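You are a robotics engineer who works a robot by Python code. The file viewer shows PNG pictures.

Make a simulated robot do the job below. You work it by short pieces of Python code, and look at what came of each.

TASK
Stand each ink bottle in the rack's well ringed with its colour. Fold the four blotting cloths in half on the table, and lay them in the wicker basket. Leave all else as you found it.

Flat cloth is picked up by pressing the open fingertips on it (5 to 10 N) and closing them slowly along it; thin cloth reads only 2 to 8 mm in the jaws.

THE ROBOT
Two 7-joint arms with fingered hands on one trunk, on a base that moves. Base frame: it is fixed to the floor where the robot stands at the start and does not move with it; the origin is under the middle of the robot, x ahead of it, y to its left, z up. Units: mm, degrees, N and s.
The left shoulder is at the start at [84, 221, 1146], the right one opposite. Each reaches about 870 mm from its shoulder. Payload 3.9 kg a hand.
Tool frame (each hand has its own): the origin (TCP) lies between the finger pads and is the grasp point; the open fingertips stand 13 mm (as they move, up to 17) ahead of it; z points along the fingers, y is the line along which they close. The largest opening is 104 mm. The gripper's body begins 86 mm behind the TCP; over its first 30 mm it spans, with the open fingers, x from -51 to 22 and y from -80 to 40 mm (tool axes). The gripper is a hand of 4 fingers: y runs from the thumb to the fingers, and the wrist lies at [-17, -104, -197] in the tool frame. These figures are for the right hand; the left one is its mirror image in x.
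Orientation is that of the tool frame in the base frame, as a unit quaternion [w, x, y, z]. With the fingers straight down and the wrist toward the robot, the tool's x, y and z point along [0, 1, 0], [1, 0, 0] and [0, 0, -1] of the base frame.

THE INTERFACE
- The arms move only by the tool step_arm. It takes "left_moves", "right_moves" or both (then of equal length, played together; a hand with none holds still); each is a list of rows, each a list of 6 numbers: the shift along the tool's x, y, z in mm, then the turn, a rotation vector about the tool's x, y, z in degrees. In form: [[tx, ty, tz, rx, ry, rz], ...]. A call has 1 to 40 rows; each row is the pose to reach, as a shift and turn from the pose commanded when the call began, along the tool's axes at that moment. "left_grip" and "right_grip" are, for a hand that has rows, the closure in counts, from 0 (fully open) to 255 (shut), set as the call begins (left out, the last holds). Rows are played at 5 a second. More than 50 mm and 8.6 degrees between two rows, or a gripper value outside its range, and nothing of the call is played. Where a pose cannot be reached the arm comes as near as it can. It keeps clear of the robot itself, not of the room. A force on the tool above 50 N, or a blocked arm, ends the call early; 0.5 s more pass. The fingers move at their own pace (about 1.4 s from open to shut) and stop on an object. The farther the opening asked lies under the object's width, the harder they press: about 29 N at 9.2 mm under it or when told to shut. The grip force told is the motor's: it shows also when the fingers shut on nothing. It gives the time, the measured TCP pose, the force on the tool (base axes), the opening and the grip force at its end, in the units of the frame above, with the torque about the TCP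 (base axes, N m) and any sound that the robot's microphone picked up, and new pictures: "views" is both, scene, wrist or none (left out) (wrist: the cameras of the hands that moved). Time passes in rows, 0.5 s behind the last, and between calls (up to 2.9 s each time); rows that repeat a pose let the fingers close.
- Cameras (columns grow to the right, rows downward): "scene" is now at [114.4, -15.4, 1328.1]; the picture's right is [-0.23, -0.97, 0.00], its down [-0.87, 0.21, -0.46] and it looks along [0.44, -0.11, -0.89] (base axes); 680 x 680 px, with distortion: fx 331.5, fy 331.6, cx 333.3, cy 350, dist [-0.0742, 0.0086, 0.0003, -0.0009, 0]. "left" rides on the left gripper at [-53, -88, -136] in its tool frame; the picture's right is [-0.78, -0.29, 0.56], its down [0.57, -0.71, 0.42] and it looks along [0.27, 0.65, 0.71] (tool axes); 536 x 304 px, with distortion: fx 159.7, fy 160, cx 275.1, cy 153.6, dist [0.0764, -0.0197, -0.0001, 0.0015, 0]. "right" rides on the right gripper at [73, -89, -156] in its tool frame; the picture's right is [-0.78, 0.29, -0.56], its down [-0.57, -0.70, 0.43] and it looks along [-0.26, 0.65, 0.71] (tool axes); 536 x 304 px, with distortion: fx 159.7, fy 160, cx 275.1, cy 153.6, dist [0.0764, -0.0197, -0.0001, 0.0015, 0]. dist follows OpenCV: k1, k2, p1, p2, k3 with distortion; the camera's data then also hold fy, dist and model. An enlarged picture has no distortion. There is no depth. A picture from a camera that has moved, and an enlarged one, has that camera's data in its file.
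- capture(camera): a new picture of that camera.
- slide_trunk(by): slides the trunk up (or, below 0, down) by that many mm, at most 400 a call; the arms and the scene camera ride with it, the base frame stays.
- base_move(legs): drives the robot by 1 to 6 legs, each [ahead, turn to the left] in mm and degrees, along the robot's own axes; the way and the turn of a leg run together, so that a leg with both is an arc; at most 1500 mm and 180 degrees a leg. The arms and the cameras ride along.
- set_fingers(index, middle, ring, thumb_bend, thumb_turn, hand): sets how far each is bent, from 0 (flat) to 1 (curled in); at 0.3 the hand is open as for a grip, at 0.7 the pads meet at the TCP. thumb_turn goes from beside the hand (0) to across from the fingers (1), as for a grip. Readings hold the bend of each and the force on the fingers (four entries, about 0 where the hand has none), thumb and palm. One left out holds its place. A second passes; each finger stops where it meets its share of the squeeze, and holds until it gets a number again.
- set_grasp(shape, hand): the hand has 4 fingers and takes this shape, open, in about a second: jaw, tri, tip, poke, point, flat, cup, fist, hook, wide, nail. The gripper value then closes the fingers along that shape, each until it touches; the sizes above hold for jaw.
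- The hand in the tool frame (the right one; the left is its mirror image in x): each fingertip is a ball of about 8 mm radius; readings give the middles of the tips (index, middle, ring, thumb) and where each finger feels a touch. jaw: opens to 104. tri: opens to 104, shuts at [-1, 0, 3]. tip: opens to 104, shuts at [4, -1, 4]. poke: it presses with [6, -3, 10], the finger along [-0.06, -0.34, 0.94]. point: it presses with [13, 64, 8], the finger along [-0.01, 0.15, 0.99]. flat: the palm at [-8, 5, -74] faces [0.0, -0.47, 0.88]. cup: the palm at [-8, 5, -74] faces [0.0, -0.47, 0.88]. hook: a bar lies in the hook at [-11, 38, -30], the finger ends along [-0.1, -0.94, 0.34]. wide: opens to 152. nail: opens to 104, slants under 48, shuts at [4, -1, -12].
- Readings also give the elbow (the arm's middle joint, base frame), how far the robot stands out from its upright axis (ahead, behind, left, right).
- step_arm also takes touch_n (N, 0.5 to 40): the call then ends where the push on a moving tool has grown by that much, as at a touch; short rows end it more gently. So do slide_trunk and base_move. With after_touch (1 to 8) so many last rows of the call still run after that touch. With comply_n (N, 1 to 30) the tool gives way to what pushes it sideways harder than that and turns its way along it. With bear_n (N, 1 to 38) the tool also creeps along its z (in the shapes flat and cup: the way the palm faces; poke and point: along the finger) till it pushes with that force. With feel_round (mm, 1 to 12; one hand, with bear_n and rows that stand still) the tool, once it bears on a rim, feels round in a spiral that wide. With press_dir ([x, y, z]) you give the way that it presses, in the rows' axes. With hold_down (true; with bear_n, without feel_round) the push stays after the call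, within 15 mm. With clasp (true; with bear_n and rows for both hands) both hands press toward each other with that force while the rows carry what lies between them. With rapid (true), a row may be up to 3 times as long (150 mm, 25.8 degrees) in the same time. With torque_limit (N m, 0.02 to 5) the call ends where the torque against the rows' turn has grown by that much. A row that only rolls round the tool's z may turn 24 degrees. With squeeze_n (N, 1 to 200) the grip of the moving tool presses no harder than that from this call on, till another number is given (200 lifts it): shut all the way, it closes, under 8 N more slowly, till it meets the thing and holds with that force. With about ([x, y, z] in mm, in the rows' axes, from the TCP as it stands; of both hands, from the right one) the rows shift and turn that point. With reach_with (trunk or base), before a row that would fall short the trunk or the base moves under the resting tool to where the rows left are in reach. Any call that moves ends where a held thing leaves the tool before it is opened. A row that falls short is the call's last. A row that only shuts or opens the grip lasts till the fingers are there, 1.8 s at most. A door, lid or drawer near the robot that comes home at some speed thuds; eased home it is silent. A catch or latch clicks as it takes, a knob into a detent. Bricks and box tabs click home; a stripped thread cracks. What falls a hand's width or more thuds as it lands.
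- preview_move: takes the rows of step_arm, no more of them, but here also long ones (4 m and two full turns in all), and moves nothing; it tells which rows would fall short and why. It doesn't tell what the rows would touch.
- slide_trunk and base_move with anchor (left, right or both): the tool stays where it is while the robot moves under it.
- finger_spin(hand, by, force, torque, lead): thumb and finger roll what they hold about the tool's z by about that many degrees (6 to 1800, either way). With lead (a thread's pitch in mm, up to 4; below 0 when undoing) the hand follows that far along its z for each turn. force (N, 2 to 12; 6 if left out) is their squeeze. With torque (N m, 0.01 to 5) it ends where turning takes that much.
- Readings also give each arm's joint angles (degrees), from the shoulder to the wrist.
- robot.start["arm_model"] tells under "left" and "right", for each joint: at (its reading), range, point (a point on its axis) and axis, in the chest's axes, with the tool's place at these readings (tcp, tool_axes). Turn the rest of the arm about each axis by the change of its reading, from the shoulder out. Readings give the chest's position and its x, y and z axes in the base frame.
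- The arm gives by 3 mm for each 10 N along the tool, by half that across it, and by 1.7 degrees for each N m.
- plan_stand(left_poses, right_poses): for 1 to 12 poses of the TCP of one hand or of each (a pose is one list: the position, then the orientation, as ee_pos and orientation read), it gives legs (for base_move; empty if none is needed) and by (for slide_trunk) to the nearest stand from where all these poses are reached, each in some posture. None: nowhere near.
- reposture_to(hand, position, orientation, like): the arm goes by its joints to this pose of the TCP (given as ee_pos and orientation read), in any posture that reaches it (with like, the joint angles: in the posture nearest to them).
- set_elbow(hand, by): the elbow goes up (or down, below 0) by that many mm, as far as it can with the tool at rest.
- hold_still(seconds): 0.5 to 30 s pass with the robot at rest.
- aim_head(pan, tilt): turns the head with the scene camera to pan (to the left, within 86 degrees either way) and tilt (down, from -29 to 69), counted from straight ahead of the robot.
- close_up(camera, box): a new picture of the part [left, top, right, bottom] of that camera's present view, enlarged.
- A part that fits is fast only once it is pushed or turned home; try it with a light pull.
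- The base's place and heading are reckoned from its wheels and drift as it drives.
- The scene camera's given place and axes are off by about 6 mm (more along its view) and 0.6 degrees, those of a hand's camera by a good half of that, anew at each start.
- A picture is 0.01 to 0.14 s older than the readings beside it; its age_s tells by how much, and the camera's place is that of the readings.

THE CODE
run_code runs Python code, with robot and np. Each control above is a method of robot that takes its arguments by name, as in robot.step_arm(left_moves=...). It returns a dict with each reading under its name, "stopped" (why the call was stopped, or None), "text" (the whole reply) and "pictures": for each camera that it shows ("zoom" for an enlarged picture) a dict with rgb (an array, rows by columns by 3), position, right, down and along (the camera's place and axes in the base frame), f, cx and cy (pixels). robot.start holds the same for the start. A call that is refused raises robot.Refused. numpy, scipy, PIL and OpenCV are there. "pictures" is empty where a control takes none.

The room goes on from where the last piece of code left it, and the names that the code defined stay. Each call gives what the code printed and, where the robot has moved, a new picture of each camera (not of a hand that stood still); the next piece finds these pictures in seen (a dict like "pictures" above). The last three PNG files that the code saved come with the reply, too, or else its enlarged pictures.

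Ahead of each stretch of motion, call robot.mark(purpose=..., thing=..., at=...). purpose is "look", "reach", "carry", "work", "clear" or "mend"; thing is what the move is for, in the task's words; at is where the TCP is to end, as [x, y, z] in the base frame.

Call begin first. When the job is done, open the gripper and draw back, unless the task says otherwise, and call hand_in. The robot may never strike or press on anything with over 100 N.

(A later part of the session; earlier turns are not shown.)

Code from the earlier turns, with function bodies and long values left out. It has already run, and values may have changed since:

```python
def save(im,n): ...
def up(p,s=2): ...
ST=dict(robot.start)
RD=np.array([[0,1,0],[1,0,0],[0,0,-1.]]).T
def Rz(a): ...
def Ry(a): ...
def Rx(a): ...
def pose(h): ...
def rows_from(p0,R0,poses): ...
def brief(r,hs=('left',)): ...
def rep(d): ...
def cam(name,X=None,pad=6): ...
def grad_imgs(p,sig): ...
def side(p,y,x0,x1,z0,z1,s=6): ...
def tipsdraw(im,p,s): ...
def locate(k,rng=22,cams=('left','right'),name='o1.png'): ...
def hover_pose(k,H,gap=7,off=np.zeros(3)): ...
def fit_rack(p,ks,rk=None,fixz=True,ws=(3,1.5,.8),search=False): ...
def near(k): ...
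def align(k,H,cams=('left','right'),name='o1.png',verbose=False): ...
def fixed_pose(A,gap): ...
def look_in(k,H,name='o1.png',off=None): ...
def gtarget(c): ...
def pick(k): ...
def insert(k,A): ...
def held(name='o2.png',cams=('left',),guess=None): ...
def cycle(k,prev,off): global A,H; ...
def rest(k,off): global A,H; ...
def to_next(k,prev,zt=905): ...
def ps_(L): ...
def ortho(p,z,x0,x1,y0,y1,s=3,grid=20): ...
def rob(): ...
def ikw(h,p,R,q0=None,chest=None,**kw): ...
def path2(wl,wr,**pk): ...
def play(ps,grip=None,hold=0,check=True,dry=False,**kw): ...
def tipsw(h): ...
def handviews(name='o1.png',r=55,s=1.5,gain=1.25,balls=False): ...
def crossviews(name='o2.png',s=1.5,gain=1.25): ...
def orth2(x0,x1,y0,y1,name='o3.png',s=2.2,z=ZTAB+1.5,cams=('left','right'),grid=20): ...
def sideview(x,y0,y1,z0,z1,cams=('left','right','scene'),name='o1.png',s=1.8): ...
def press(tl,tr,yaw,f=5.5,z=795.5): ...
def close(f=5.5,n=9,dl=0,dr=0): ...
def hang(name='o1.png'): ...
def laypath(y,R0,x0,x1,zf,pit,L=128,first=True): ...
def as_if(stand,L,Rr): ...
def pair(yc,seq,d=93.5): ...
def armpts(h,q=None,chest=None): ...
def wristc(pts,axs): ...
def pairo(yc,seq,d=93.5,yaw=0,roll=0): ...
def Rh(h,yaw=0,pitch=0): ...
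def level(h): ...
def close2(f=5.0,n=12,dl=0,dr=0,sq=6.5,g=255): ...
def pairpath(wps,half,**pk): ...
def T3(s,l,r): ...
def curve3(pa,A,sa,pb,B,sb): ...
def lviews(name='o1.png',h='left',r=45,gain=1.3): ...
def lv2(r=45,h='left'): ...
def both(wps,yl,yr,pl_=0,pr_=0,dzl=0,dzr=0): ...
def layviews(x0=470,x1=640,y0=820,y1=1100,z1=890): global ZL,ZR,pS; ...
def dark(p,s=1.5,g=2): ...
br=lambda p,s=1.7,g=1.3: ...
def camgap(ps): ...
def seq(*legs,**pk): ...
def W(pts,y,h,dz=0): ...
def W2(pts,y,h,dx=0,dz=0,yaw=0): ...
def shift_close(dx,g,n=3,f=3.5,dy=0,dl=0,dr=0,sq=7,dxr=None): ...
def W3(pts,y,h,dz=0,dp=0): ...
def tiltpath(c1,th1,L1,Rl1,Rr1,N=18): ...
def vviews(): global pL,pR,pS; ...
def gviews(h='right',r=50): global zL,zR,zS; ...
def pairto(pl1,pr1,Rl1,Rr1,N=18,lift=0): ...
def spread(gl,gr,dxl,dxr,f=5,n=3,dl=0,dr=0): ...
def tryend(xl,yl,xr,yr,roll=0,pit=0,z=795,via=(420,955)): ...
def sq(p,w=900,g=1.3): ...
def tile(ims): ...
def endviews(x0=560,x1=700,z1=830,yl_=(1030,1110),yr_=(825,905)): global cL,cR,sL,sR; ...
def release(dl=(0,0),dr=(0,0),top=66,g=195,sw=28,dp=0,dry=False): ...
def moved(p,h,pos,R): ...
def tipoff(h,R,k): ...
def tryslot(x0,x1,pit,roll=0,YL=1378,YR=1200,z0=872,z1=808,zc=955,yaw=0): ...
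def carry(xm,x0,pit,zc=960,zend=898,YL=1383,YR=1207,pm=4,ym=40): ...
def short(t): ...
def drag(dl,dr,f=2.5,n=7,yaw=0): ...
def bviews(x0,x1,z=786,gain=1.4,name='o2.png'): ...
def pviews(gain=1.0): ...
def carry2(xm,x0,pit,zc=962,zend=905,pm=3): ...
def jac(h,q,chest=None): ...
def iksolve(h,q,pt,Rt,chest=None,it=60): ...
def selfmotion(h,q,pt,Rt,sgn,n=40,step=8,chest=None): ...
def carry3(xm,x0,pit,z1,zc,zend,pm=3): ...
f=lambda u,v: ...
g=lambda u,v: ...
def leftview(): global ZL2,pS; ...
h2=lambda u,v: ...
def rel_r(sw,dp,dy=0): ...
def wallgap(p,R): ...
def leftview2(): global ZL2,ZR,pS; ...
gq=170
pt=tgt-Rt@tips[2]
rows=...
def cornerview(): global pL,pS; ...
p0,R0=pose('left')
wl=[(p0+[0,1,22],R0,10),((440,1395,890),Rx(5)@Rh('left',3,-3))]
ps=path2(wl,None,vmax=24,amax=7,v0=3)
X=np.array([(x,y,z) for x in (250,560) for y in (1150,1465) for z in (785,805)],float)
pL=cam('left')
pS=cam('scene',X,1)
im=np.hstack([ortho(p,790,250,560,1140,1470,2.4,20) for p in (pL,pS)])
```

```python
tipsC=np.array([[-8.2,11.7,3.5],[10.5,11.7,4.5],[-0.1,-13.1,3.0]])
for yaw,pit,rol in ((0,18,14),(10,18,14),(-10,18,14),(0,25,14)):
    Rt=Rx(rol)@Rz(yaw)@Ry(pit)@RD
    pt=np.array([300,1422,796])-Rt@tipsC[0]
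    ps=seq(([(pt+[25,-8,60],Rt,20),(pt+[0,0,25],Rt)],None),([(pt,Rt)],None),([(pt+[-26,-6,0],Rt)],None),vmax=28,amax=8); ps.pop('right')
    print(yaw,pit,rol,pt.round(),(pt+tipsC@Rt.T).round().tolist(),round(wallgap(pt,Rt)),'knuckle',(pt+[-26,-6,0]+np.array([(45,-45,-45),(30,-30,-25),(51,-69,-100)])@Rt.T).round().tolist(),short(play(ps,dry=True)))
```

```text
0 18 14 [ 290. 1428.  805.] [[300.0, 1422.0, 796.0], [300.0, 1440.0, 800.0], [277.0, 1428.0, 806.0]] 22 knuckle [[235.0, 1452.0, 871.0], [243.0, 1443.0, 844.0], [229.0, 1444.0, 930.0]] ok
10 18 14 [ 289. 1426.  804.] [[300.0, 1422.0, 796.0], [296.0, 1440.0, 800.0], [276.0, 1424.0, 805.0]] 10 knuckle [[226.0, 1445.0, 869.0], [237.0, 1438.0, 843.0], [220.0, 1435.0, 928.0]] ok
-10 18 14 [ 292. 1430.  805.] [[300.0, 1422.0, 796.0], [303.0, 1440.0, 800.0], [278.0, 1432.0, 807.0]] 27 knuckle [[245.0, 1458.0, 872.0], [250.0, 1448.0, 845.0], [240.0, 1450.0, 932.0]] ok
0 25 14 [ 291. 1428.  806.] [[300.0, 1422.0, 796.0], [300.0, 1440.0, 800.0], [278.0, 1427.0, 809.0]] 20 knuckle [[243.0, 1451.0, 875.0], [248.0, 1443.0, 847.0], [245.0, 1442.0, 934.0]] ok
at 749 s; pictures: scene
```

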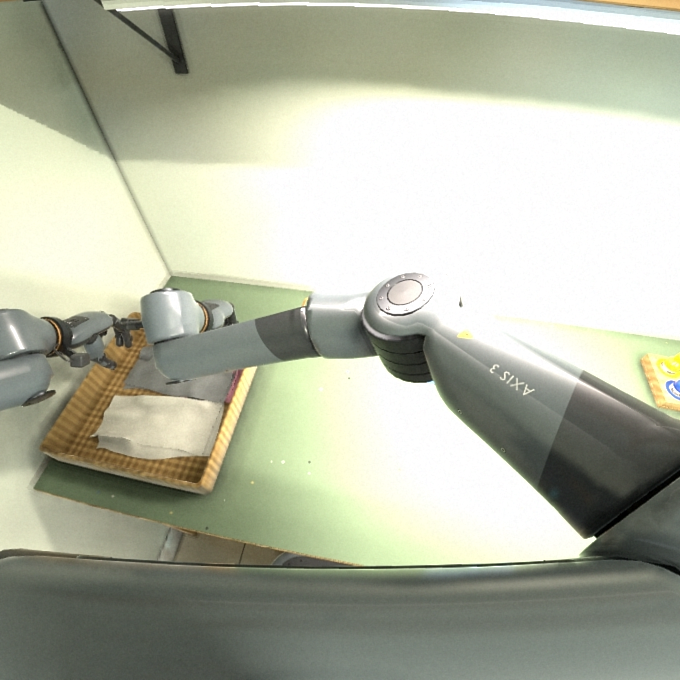

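```python
Rt=Rx(15)@Rz(-8)@Ry(24)@RD
pt=np.array([302,1420,796])-Rt@tipsC[0]
ps=path2([(pt+[30,-8,70],Rt,20),(pt+[3,0,36],Rt)],None,vmax=30,amax=9)
pr,Rr=pose('right'); print(len(ps['left']),camgap({'left':ps['left'],'right':[(pr,Rr)]*len(ps['left'])}),min(wallgap(*x) for x in ps['left']))
robot.mark(purpose='mend',thing='cream blotting cloth',at=list(pt))
r=brief(play(ps,grip=235),('left',)); print(ST['left_elbow'],tipsw('left').round(1))
def cornerview(x0=255,x1=405):
    global pL,pS
    X=np.array([(x,y,z) for x in (x0,x1) for y in (1360,1465) for z in (785,815)],float)
    pL=cam('left',X,1); pS=cam('scene',X,1)
    save(np.clip(up(pL,1.8)*1.4,0,255).astype(np.uint8),'o1.png'); save(up(pS,1.5),'o3.png')
    im=np.hstack([ortho(p,790,x0-5,x1,1360,1470,6,10) for p in (pL,pS)]); im[:,:660]=np.clip(im[:,:660]*1.4,0,255); save(im,'o2.png')
cornerview()
```

```text
10 101 33.97476677478926
t=751.1 stopped=None
 left: pos [297.4, 1426.4, 841.9] q [-0.25, 0.712, 0.655, -0.049] F [0.4, -0.3, 0.5] M [0.02, 0.07, 0.01] w 5.9 gf 0.1
   tips [[-7.7, 11.7, 3.6], [10.8, 11.2, 4.1], [29.8, -7.0, -54.2], [0.0, -11.8, 2.9]] ff [0.0, 0.0, 0.0, 0.0, 0.1, 0.1] j [2.2, 108.4, -47.4, 122.6, 53.5, -37.2, 31.1]
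  left joints allow a turn about the tool's z of: [170.0, -140.0]
[21.0, 1388.1, 1296.0] [[ 305.5 1419.9  831.9]
 [ 307.4 1437.7  836.4]
 [ 285.5 1427.5  844.3]]
at 751 s; pictures: scene, left, o1.png, o3.png, o2.png
```

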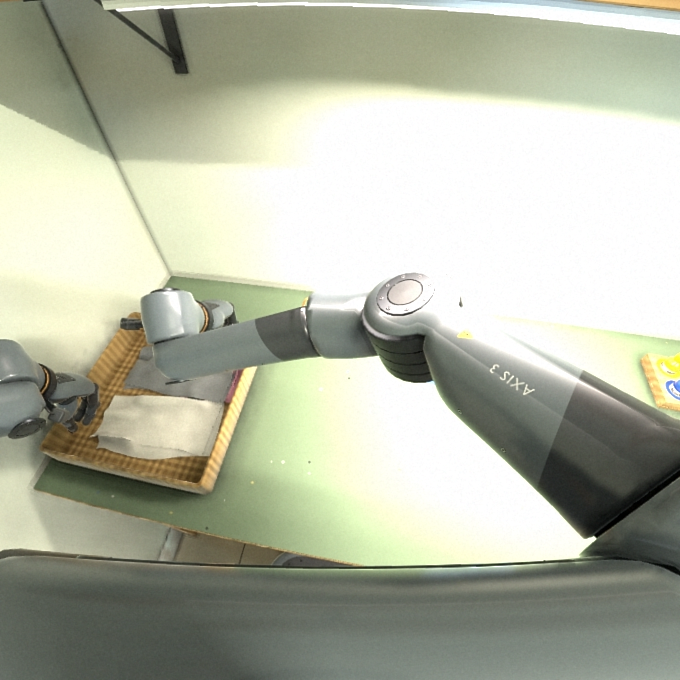

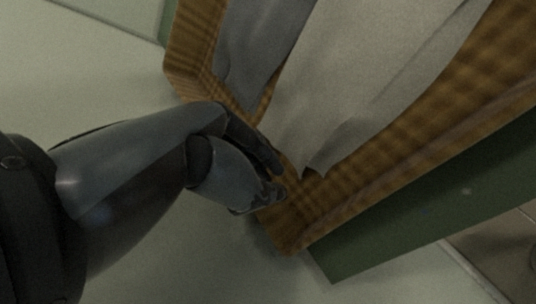

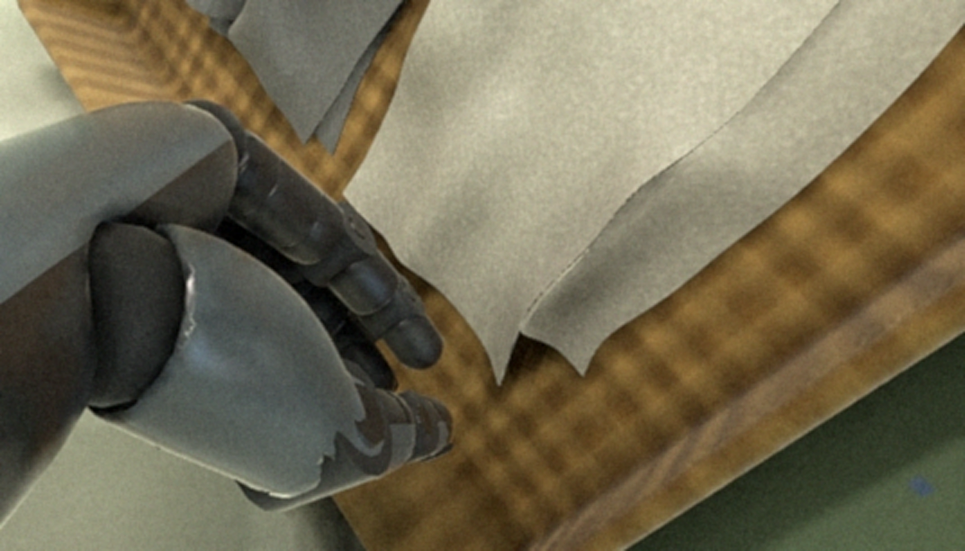

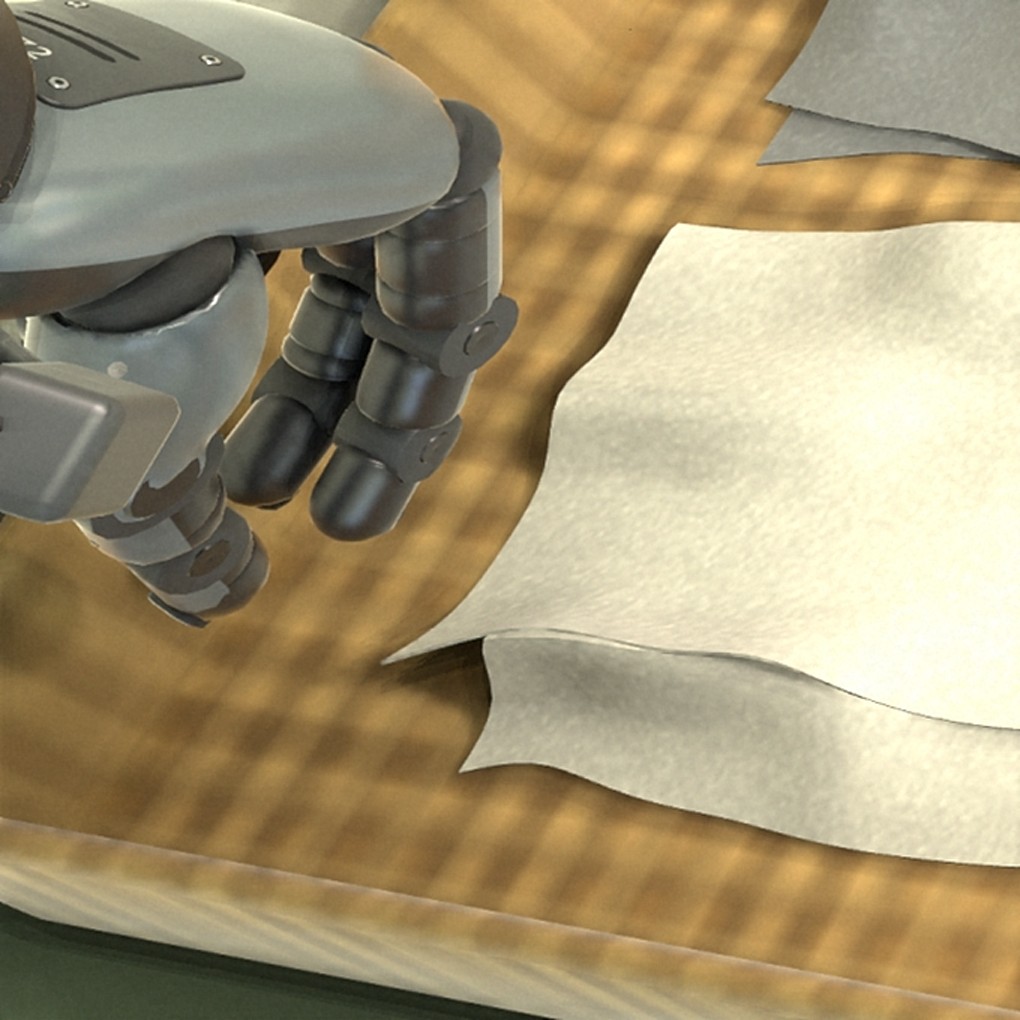

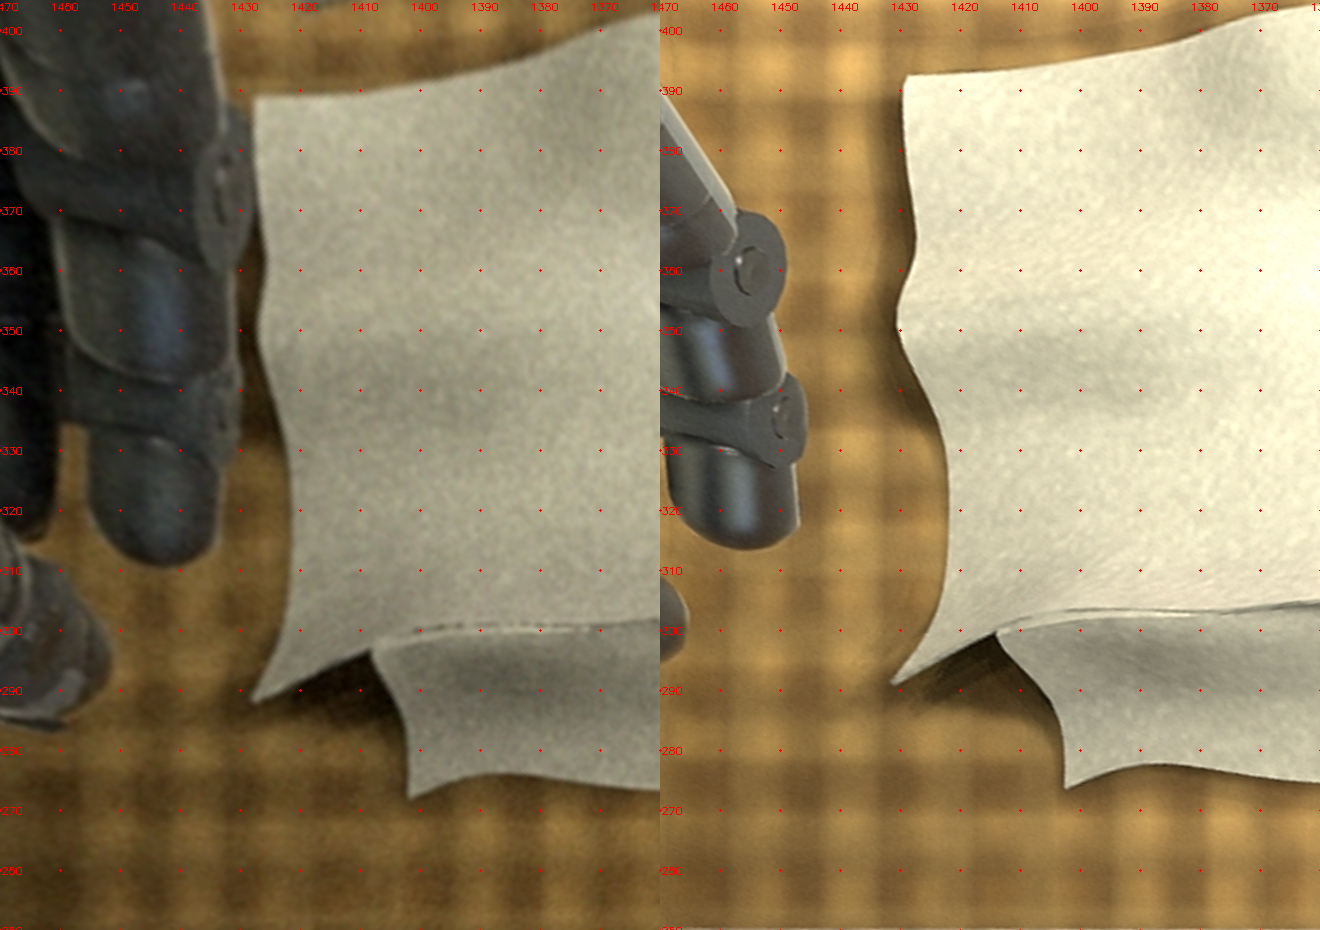

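```python
p0,R0=pose('left'); ti=tipsw('left')[0]
d=np.array([303,1418,799])-ti
ps=path2([(p0+d,R0)],None,vmax=14,amax=6,vend=2)
robot.mark(purpose='mend',thing='cream blotting cloth',at=list(p0+d+[-20,-4,-4]))
r=play(ps); print(tipsw('left').round(1),ST['left_ft_force'])
cornerview()
```

```text
[[ 302.8 1418.6  799.2]
 [ 304.7 1436.4  803.7]
 [ 282.8 1426.2  811.6]] [0.2, 0.1, 0.8]
at 752 s; pictures: scene, left, o1.png, o3.png, o2.png
```

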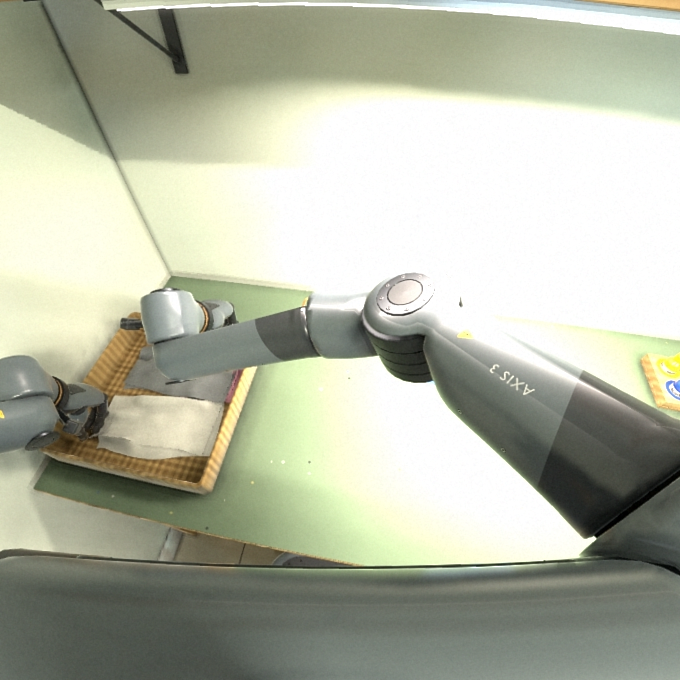

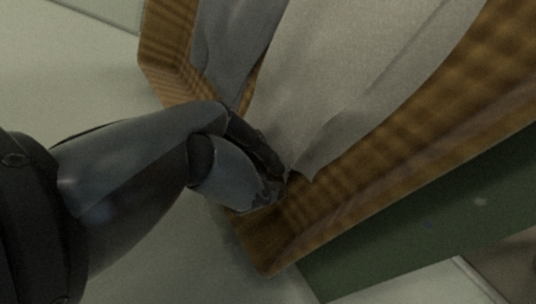

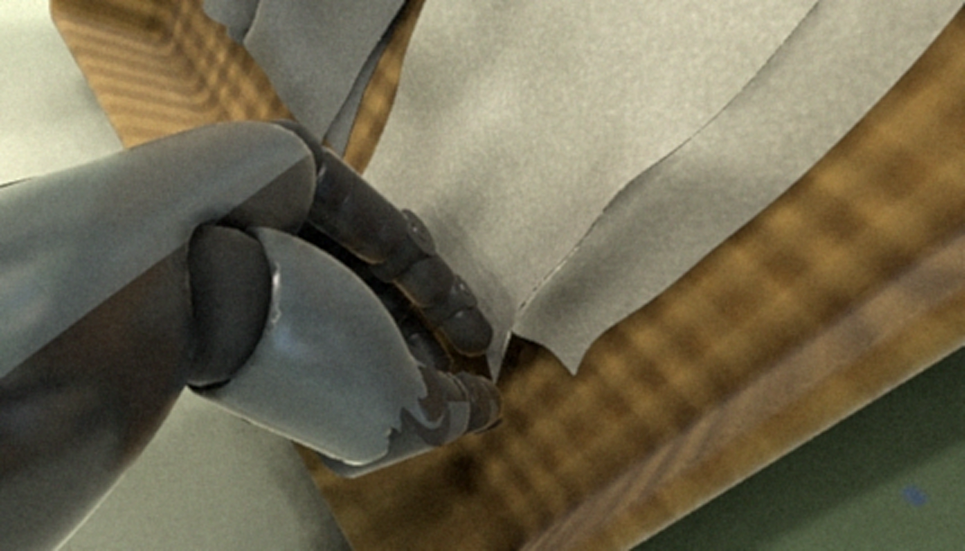

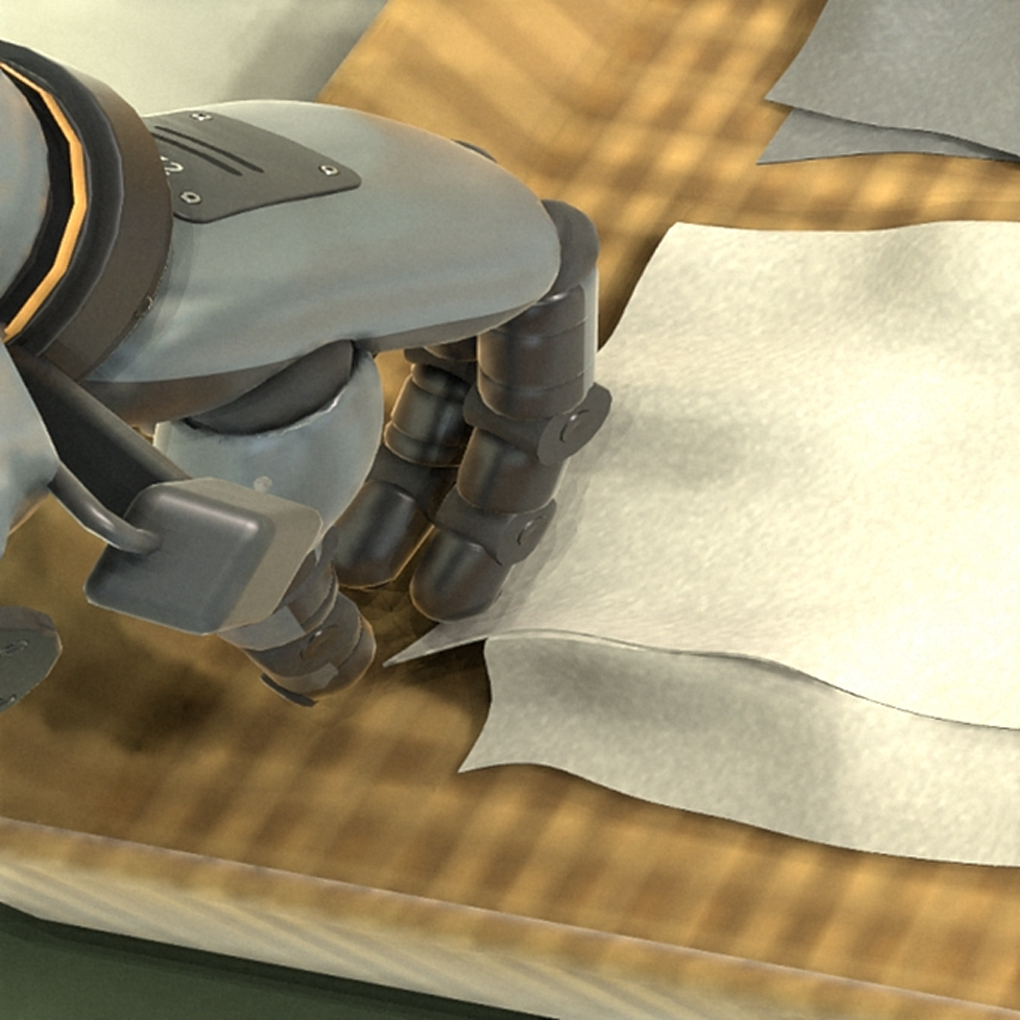

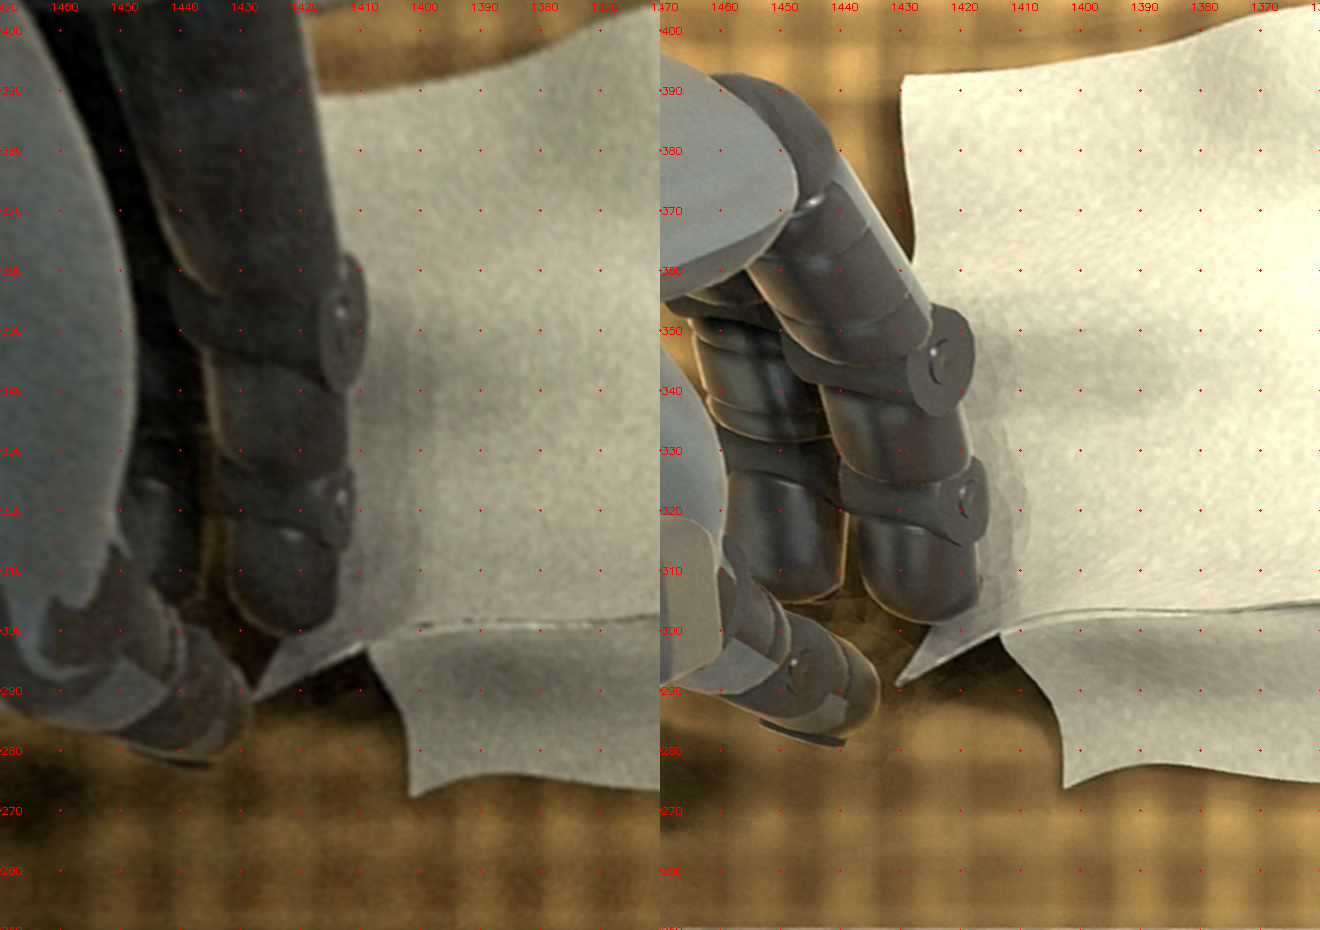

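```python
p0,R0=pose('left')
rows=[(0,-1,-2),(0,-1.5,-4),(0,-1.5,-5),(0,-1.5,-5),(0,-1.5,-5)]+[(-20*s,-1.5-3*s,-5) for s in (0.06,0.2,0.42,0.66,0.87,1)]
r=brief(robot.step_arm(left_moves=rows_from(p0,R0,[(p0+np.array(x,float),R0) for x in rows]),bear_n=3,press_dir=list(R0.T@[0,0,-1.])),('left',))
print(tipsw('left').round(1)); cornerview(245,405)
```

```text
t=755.1 stopped=None
 left: pos [276.6, 1420.2, 804.6] q [-0.249, 0.712, 0.655, -0.047] F [1.7, -0.3, 3.8] M [-0.02, 0.03, 0.03] w 5.9 gf 0.0
   tips [[-7.7, 11.7, 3.6], [10.8, 11.2, 4.1], [29.8, -7.0, -54.2], [0.0, -11.8, 2.9]] ff [2.1, 0.0, 0.1, 0.1, 0.0, 0.1] j [-2.3, 104.4, -49.2, 120.9, 42.8, -34.9, 37.2]
  left_touch: [[-11.7, 12.7, 13.3], None, None, None]
  left joints allow a turn about the tool's z of: [200.0, -100.0]
[[ 284.8 1413.7  794.6]
 [ 286.7 1431.5  799.2]
 [ 264.7 1421.3  807. ]]
at 755 s; pictures: scene, left, o1.png, o3.png, o2.png
```

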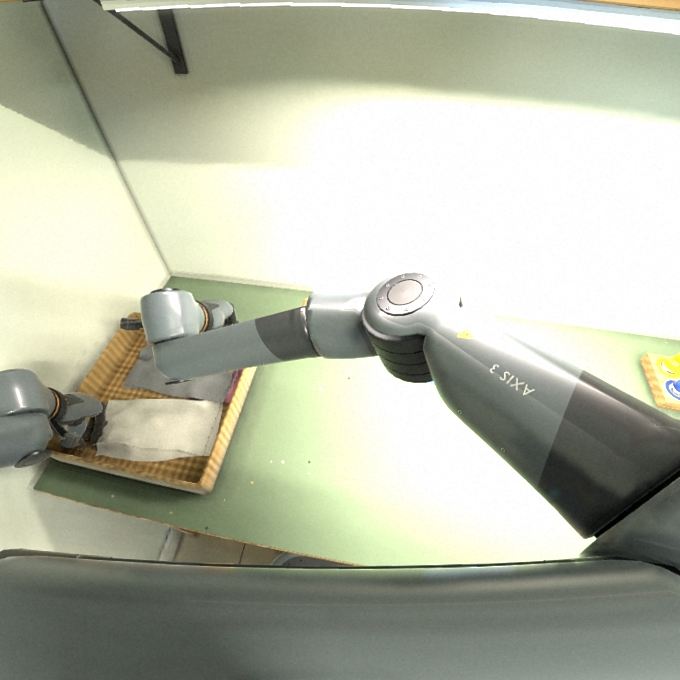

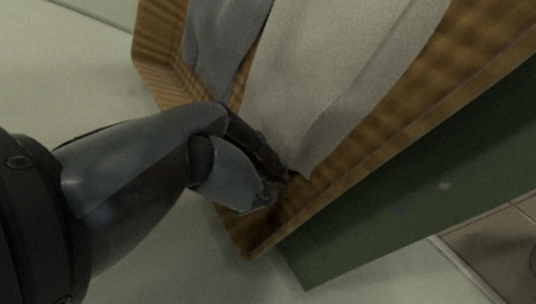

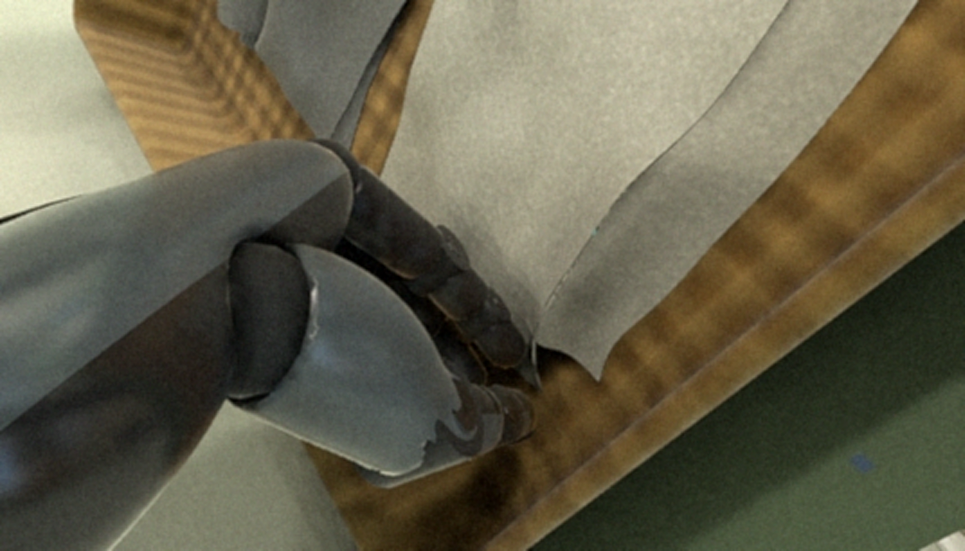

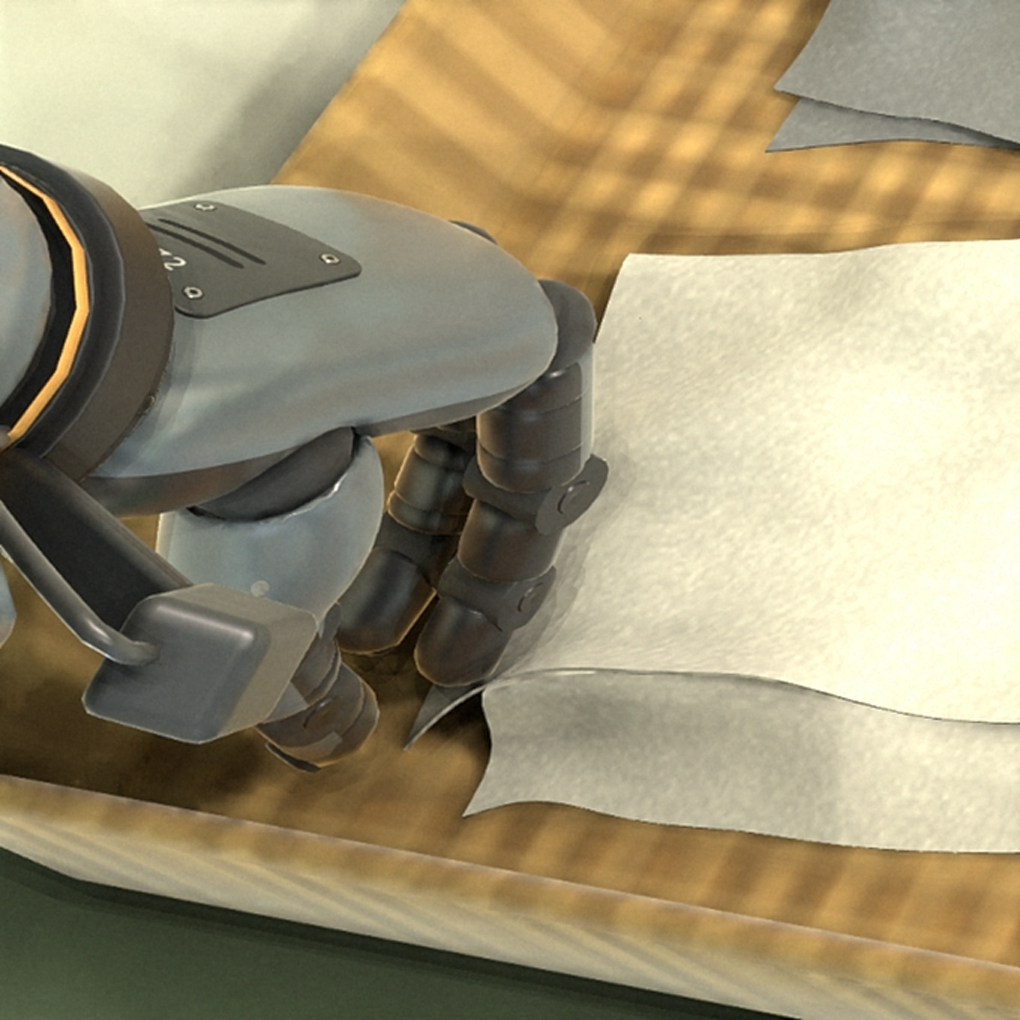

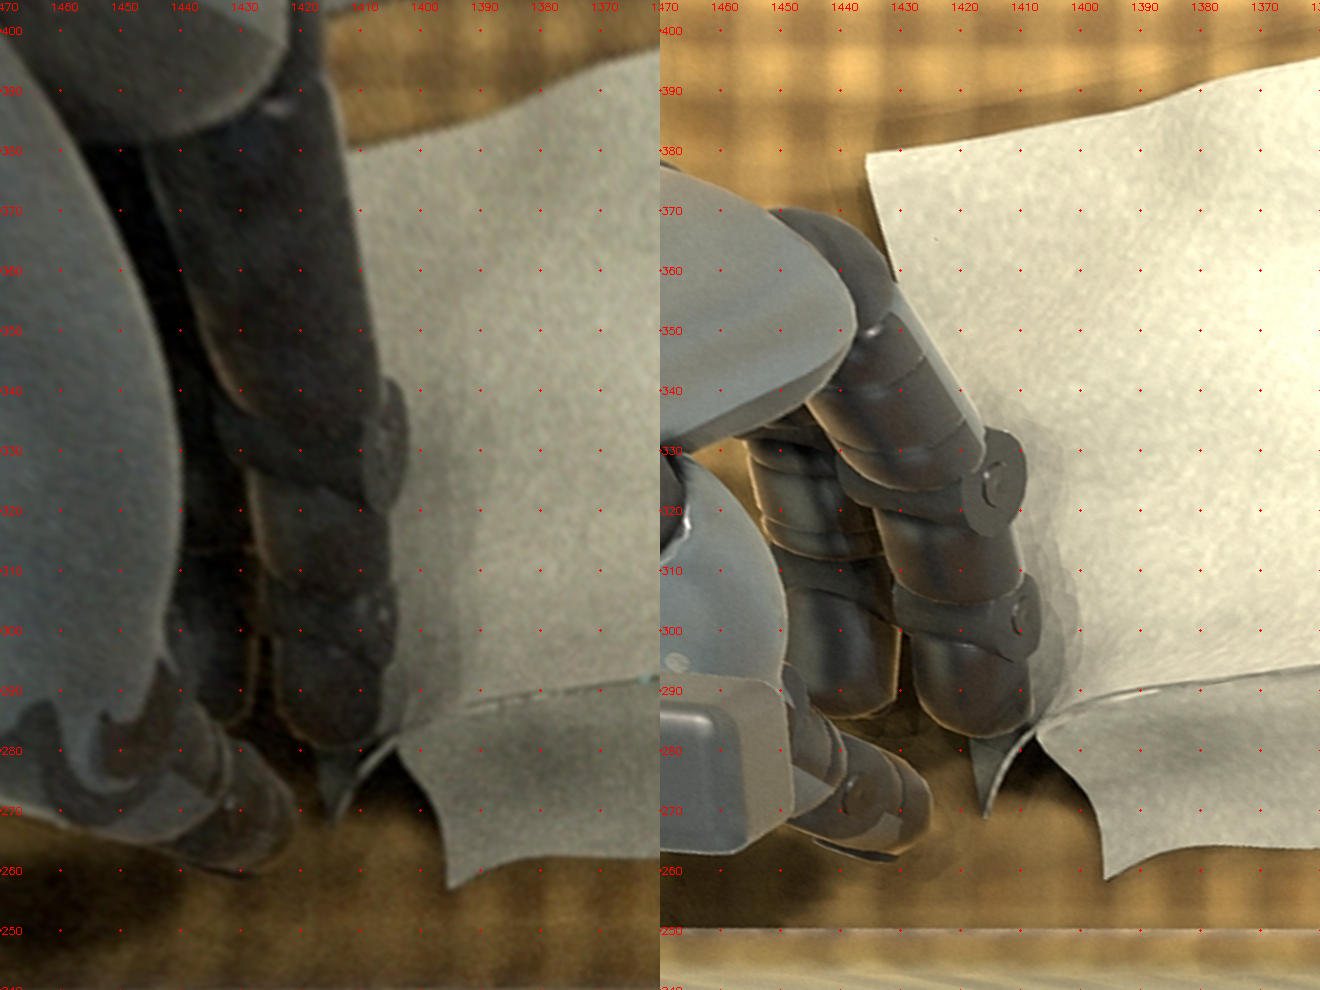

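```python
p0,R0=pose('left'); pr,Rr=pose('right')
def toblue(roll,zh=845,xl=652,xr=645):
    wl=[(p0+[2,0,35],R0,15),((350,1370,925),Rh('left',0,8),60),((520,1050,920),Rx(roll/2)@Rh('left',0,2),100),((xl-10,772,zh+30),Rx(roll)@Rh('left',0,0),25),((xl,762,zh),Rx(roll)@Rh('left',0,0))]
    wr=[(pr+[0,-5,25],Rr,10),((520,1130,925),Rh('right',0,0),40),((580,850,920),Rh('right',0,0),100),((xr-10,590,zh+30),Rh('right',0,0),25),((xr,583,zh),Rh('right',0,0))]
    return path2(wl,wr,vmax=44,amax=12)
for roll in (0,-6,-10):
    ps=toblue(roll)
    ps2={h:v+[(v[-1][0]+[3,0,-25],v[-1][1]),(v[-1][0]+[6,0,-55],v[-1][1])] for h,v in ps.items()}
    print(roll,len(ps['left']),camgap(ps),min(a[0][1]-b[0][1] for a,b in zip(ps['left'],ps['right'])).round(),short(play(ps2,dry=True)))
```

```text
0 24 64 179.0 left hand would fall short: row 26 (row 26: the arm would meet the robot's body; short by 5.0 mm and 0.0 degrees; the last pose is in reach 
-6 24 77 179.0 ok
-10 24 86 179.0 ok
at 755 s; pictures: scene
```

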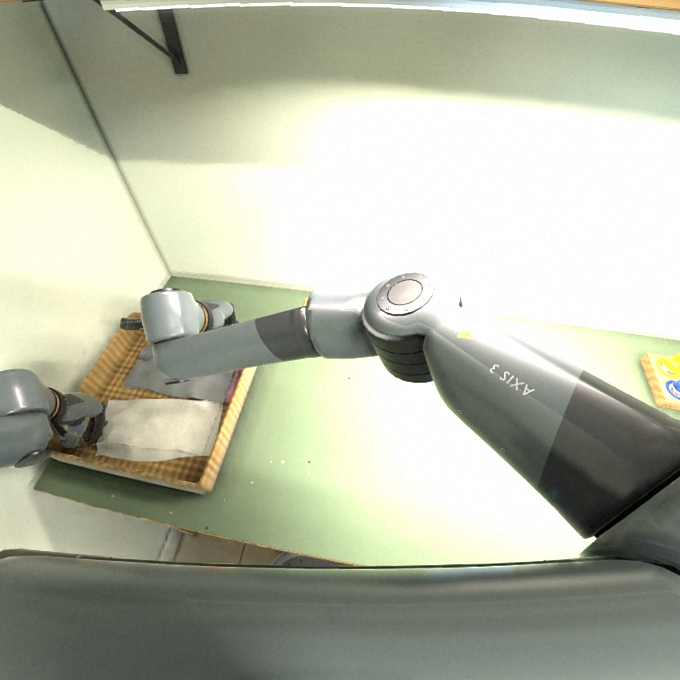

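```python
ps=toblue(0,zh=895)
robot.mark(purpose='reach',thing='blue blotting cloth',at=[652,762,845])
r=play(ps,grip=168); print(ST['stopped'])
r=brief(robot.slide_trunk(by=-50),('left','right')); print(ST['left_elbow'],ST['right_elbow'],ST['chest position'])
pl,Rl=pose('left'); pr,Rr=pose('right')
print(short(play({'left':[(pl+[3,0,-25],Rl),(pl+[8,0,-55],Rl)],'right':[(pr+[3,0,-25],Rr),(pr+[8,0,-55],Rr)]},dry=True)))
X=np.array([(x,y,z) for x in (230,600) for y in (1130,1480) for z in (785,835)],float)
pS=cam('scene',X,1); save(up(pS,1.5),'o3.png')
orth2(515,700,520,820,name='o2.png',s=2.7)
```

```text
None
t=761.7 stopped=None
 left: pos [652.9, 762.8, 844.1] q [0.006, 0.707, 0.707, -0.011] F [0.3, -0.2, 0.3] M [0.02, 0.07, 0.0] w 33.5 gf 0.0
   tips [[-8.4, 26.2, 4.1], [11.2, 25.0, 3.4], [29.8, -7.0, -54.2], [-0.3, -26.6, 2.9]] ff [0.0, 0.0, 0.0, 0.1, 0.1, 0.0] j [70.5, -2.6, -75.9, 57.4, 33.0, -65.4, 74.7]
 right: pos [642.5, 582.0, 848.2] q [-0.01, 0.709, 0.705, 0.007] F [0.3, -0.7, 0.0] M [0.09, 0.05, 0.05] w 34.1 gf 0.0
   tips [[9.1, 25.1, 3.9], [-10.5, 24.9, 4.4], [-29.8, -6.8, -53.4], [0.6, -25.8, 2.8]] ff [0.0, 0.0, 0.0, 0.0, 0.1, 0.0] j [71.0, 92.6, -106.5, 111.0, 36.9, -29.4, 83.0]
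[328.9, 1053.9, 1075.2] [276.8, 422.0, 1231.0] [14.9, 875.4, 1176.0]
ok
at 762 s; pictures: scene, right, left, o3.png, o2.png
```

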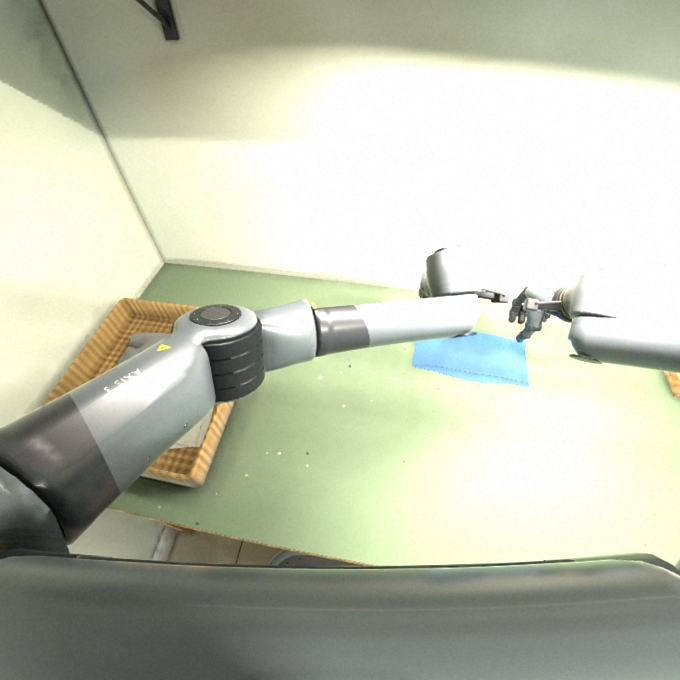

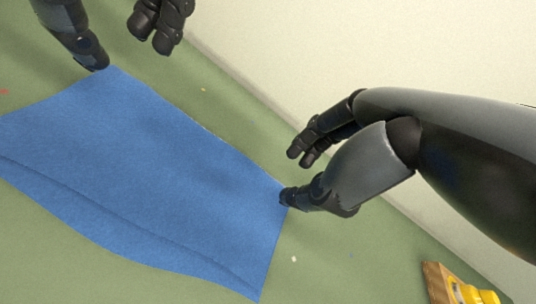

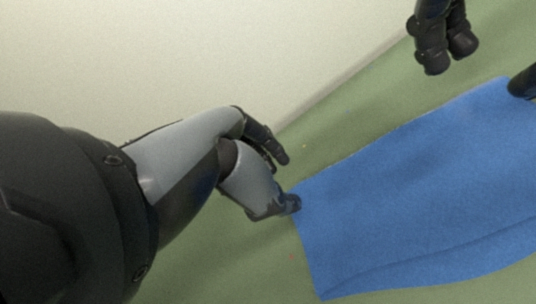

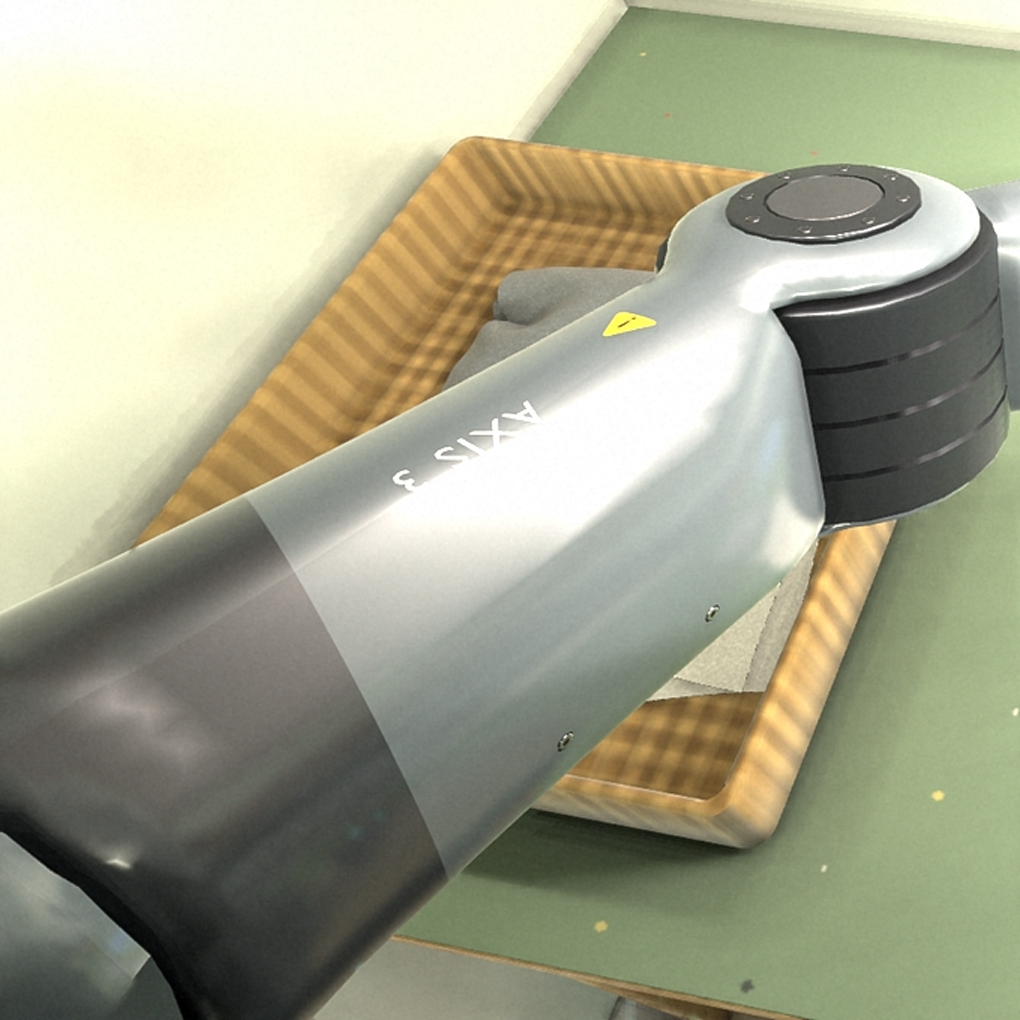

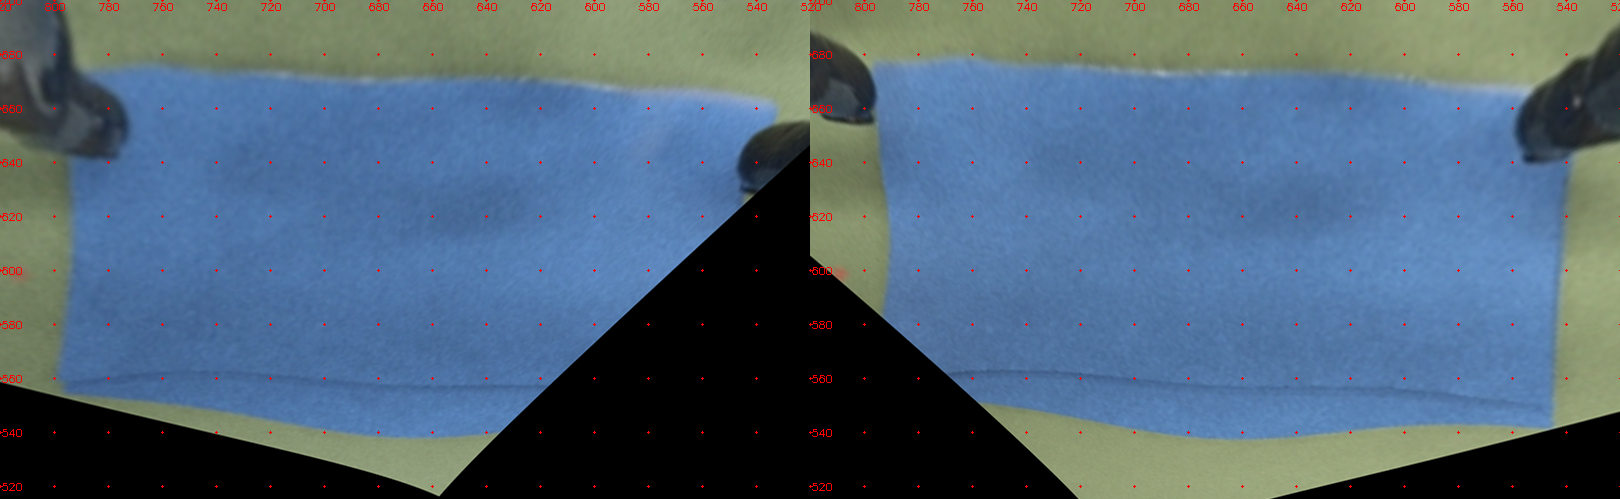

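```python
ps=path2([((657,759,815),Rh('left',0,0.3),8),((658,759,796),Rh('left',0,0.3))],[((649,580,815),Rh('right',0,0.3),8),((650,580,796),Rh('right',0,0.3))],vmax=18,amax=6,vend=2)
robot.mark(purpose='reach',thing='blue blotting cloth',at=[658,759,793])
r=play(ps); print(ST['stopped'],ST['left_ft_force'],ST['right_ft_force'])
r=close2(6,6,0,0,7,168)
print(level('left'),level('right'),tipsw('left').round(1).tolist(),tipsw('right').round(1).tolist())
pviews(1.2)
```

```text
None [0.0, 0.1, 0.4] [0.4, -0.6, -0.1]
t=765.0 stopped=None
 left: pos [657.7, 759.4, 791.7] q [0.004, 0.706, 0.708, -0.011] F [0.8, -0.8, 5.6] M [0.06, 0.15, 0.05] w 35.5 gf 0.1
   tips [[-8.4, 26.2, 4.1], [11.2, 25.0, 3.4], [29.8, -7.0, -54.2], [-0.3, -26.6, 2.9]] ff [0.0, 0.7, 0.1, 0.0, 0.0, 0.1] j [75.5, -7.1, -91.8, 46.5, 44.3, -54.1, 80.8]
 right: pos [650.8, 579.9, 792.6] q [-0.012, 0.705, 0.709, 0.004] F [1.0, -1.4, 4.8] M [0.01, 0.02, 0.07] w 35.8 gf 0.0
   tips [[9.0, 26.5, 4.3], [-10.5, 24.9, 4.4], [-29.8, -6.8, -53.4], [0.6, -25.8, 2.8]] ff [0.0, 3.1, 0.0, 0.0, 0.0, 0.1] j [64.0, 85.4, -105.4, 102.1, 29.4, -25.1, 89.4]
  left_mean force: [0.64, -0.23, 3.89]
  left_touch: [None, [16.8, 23.1, 12.3], None, None]
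  right_mean force: [0.54, -1.19, 4.42]
  right_touch: [None, [-16.0, 22.1, 11.8], None, None]
  left joints allow a turn about the tool's z of: [40.0, -10.0]
  right joints allow a turn about the tool's z of: [40.0, -110.0]
-28.5 -6.7 [[683.9, 751.0, 787.5], [682.6, 770.6, 787.8], [631.1, 759.0, 789.1]] [[677.2, 589.1, 788.2], [675.7, 569.6, 787.7], [625.0, 580.4, 790.1]]
at 765 s; pictures: scene, right, left, o2.png
```

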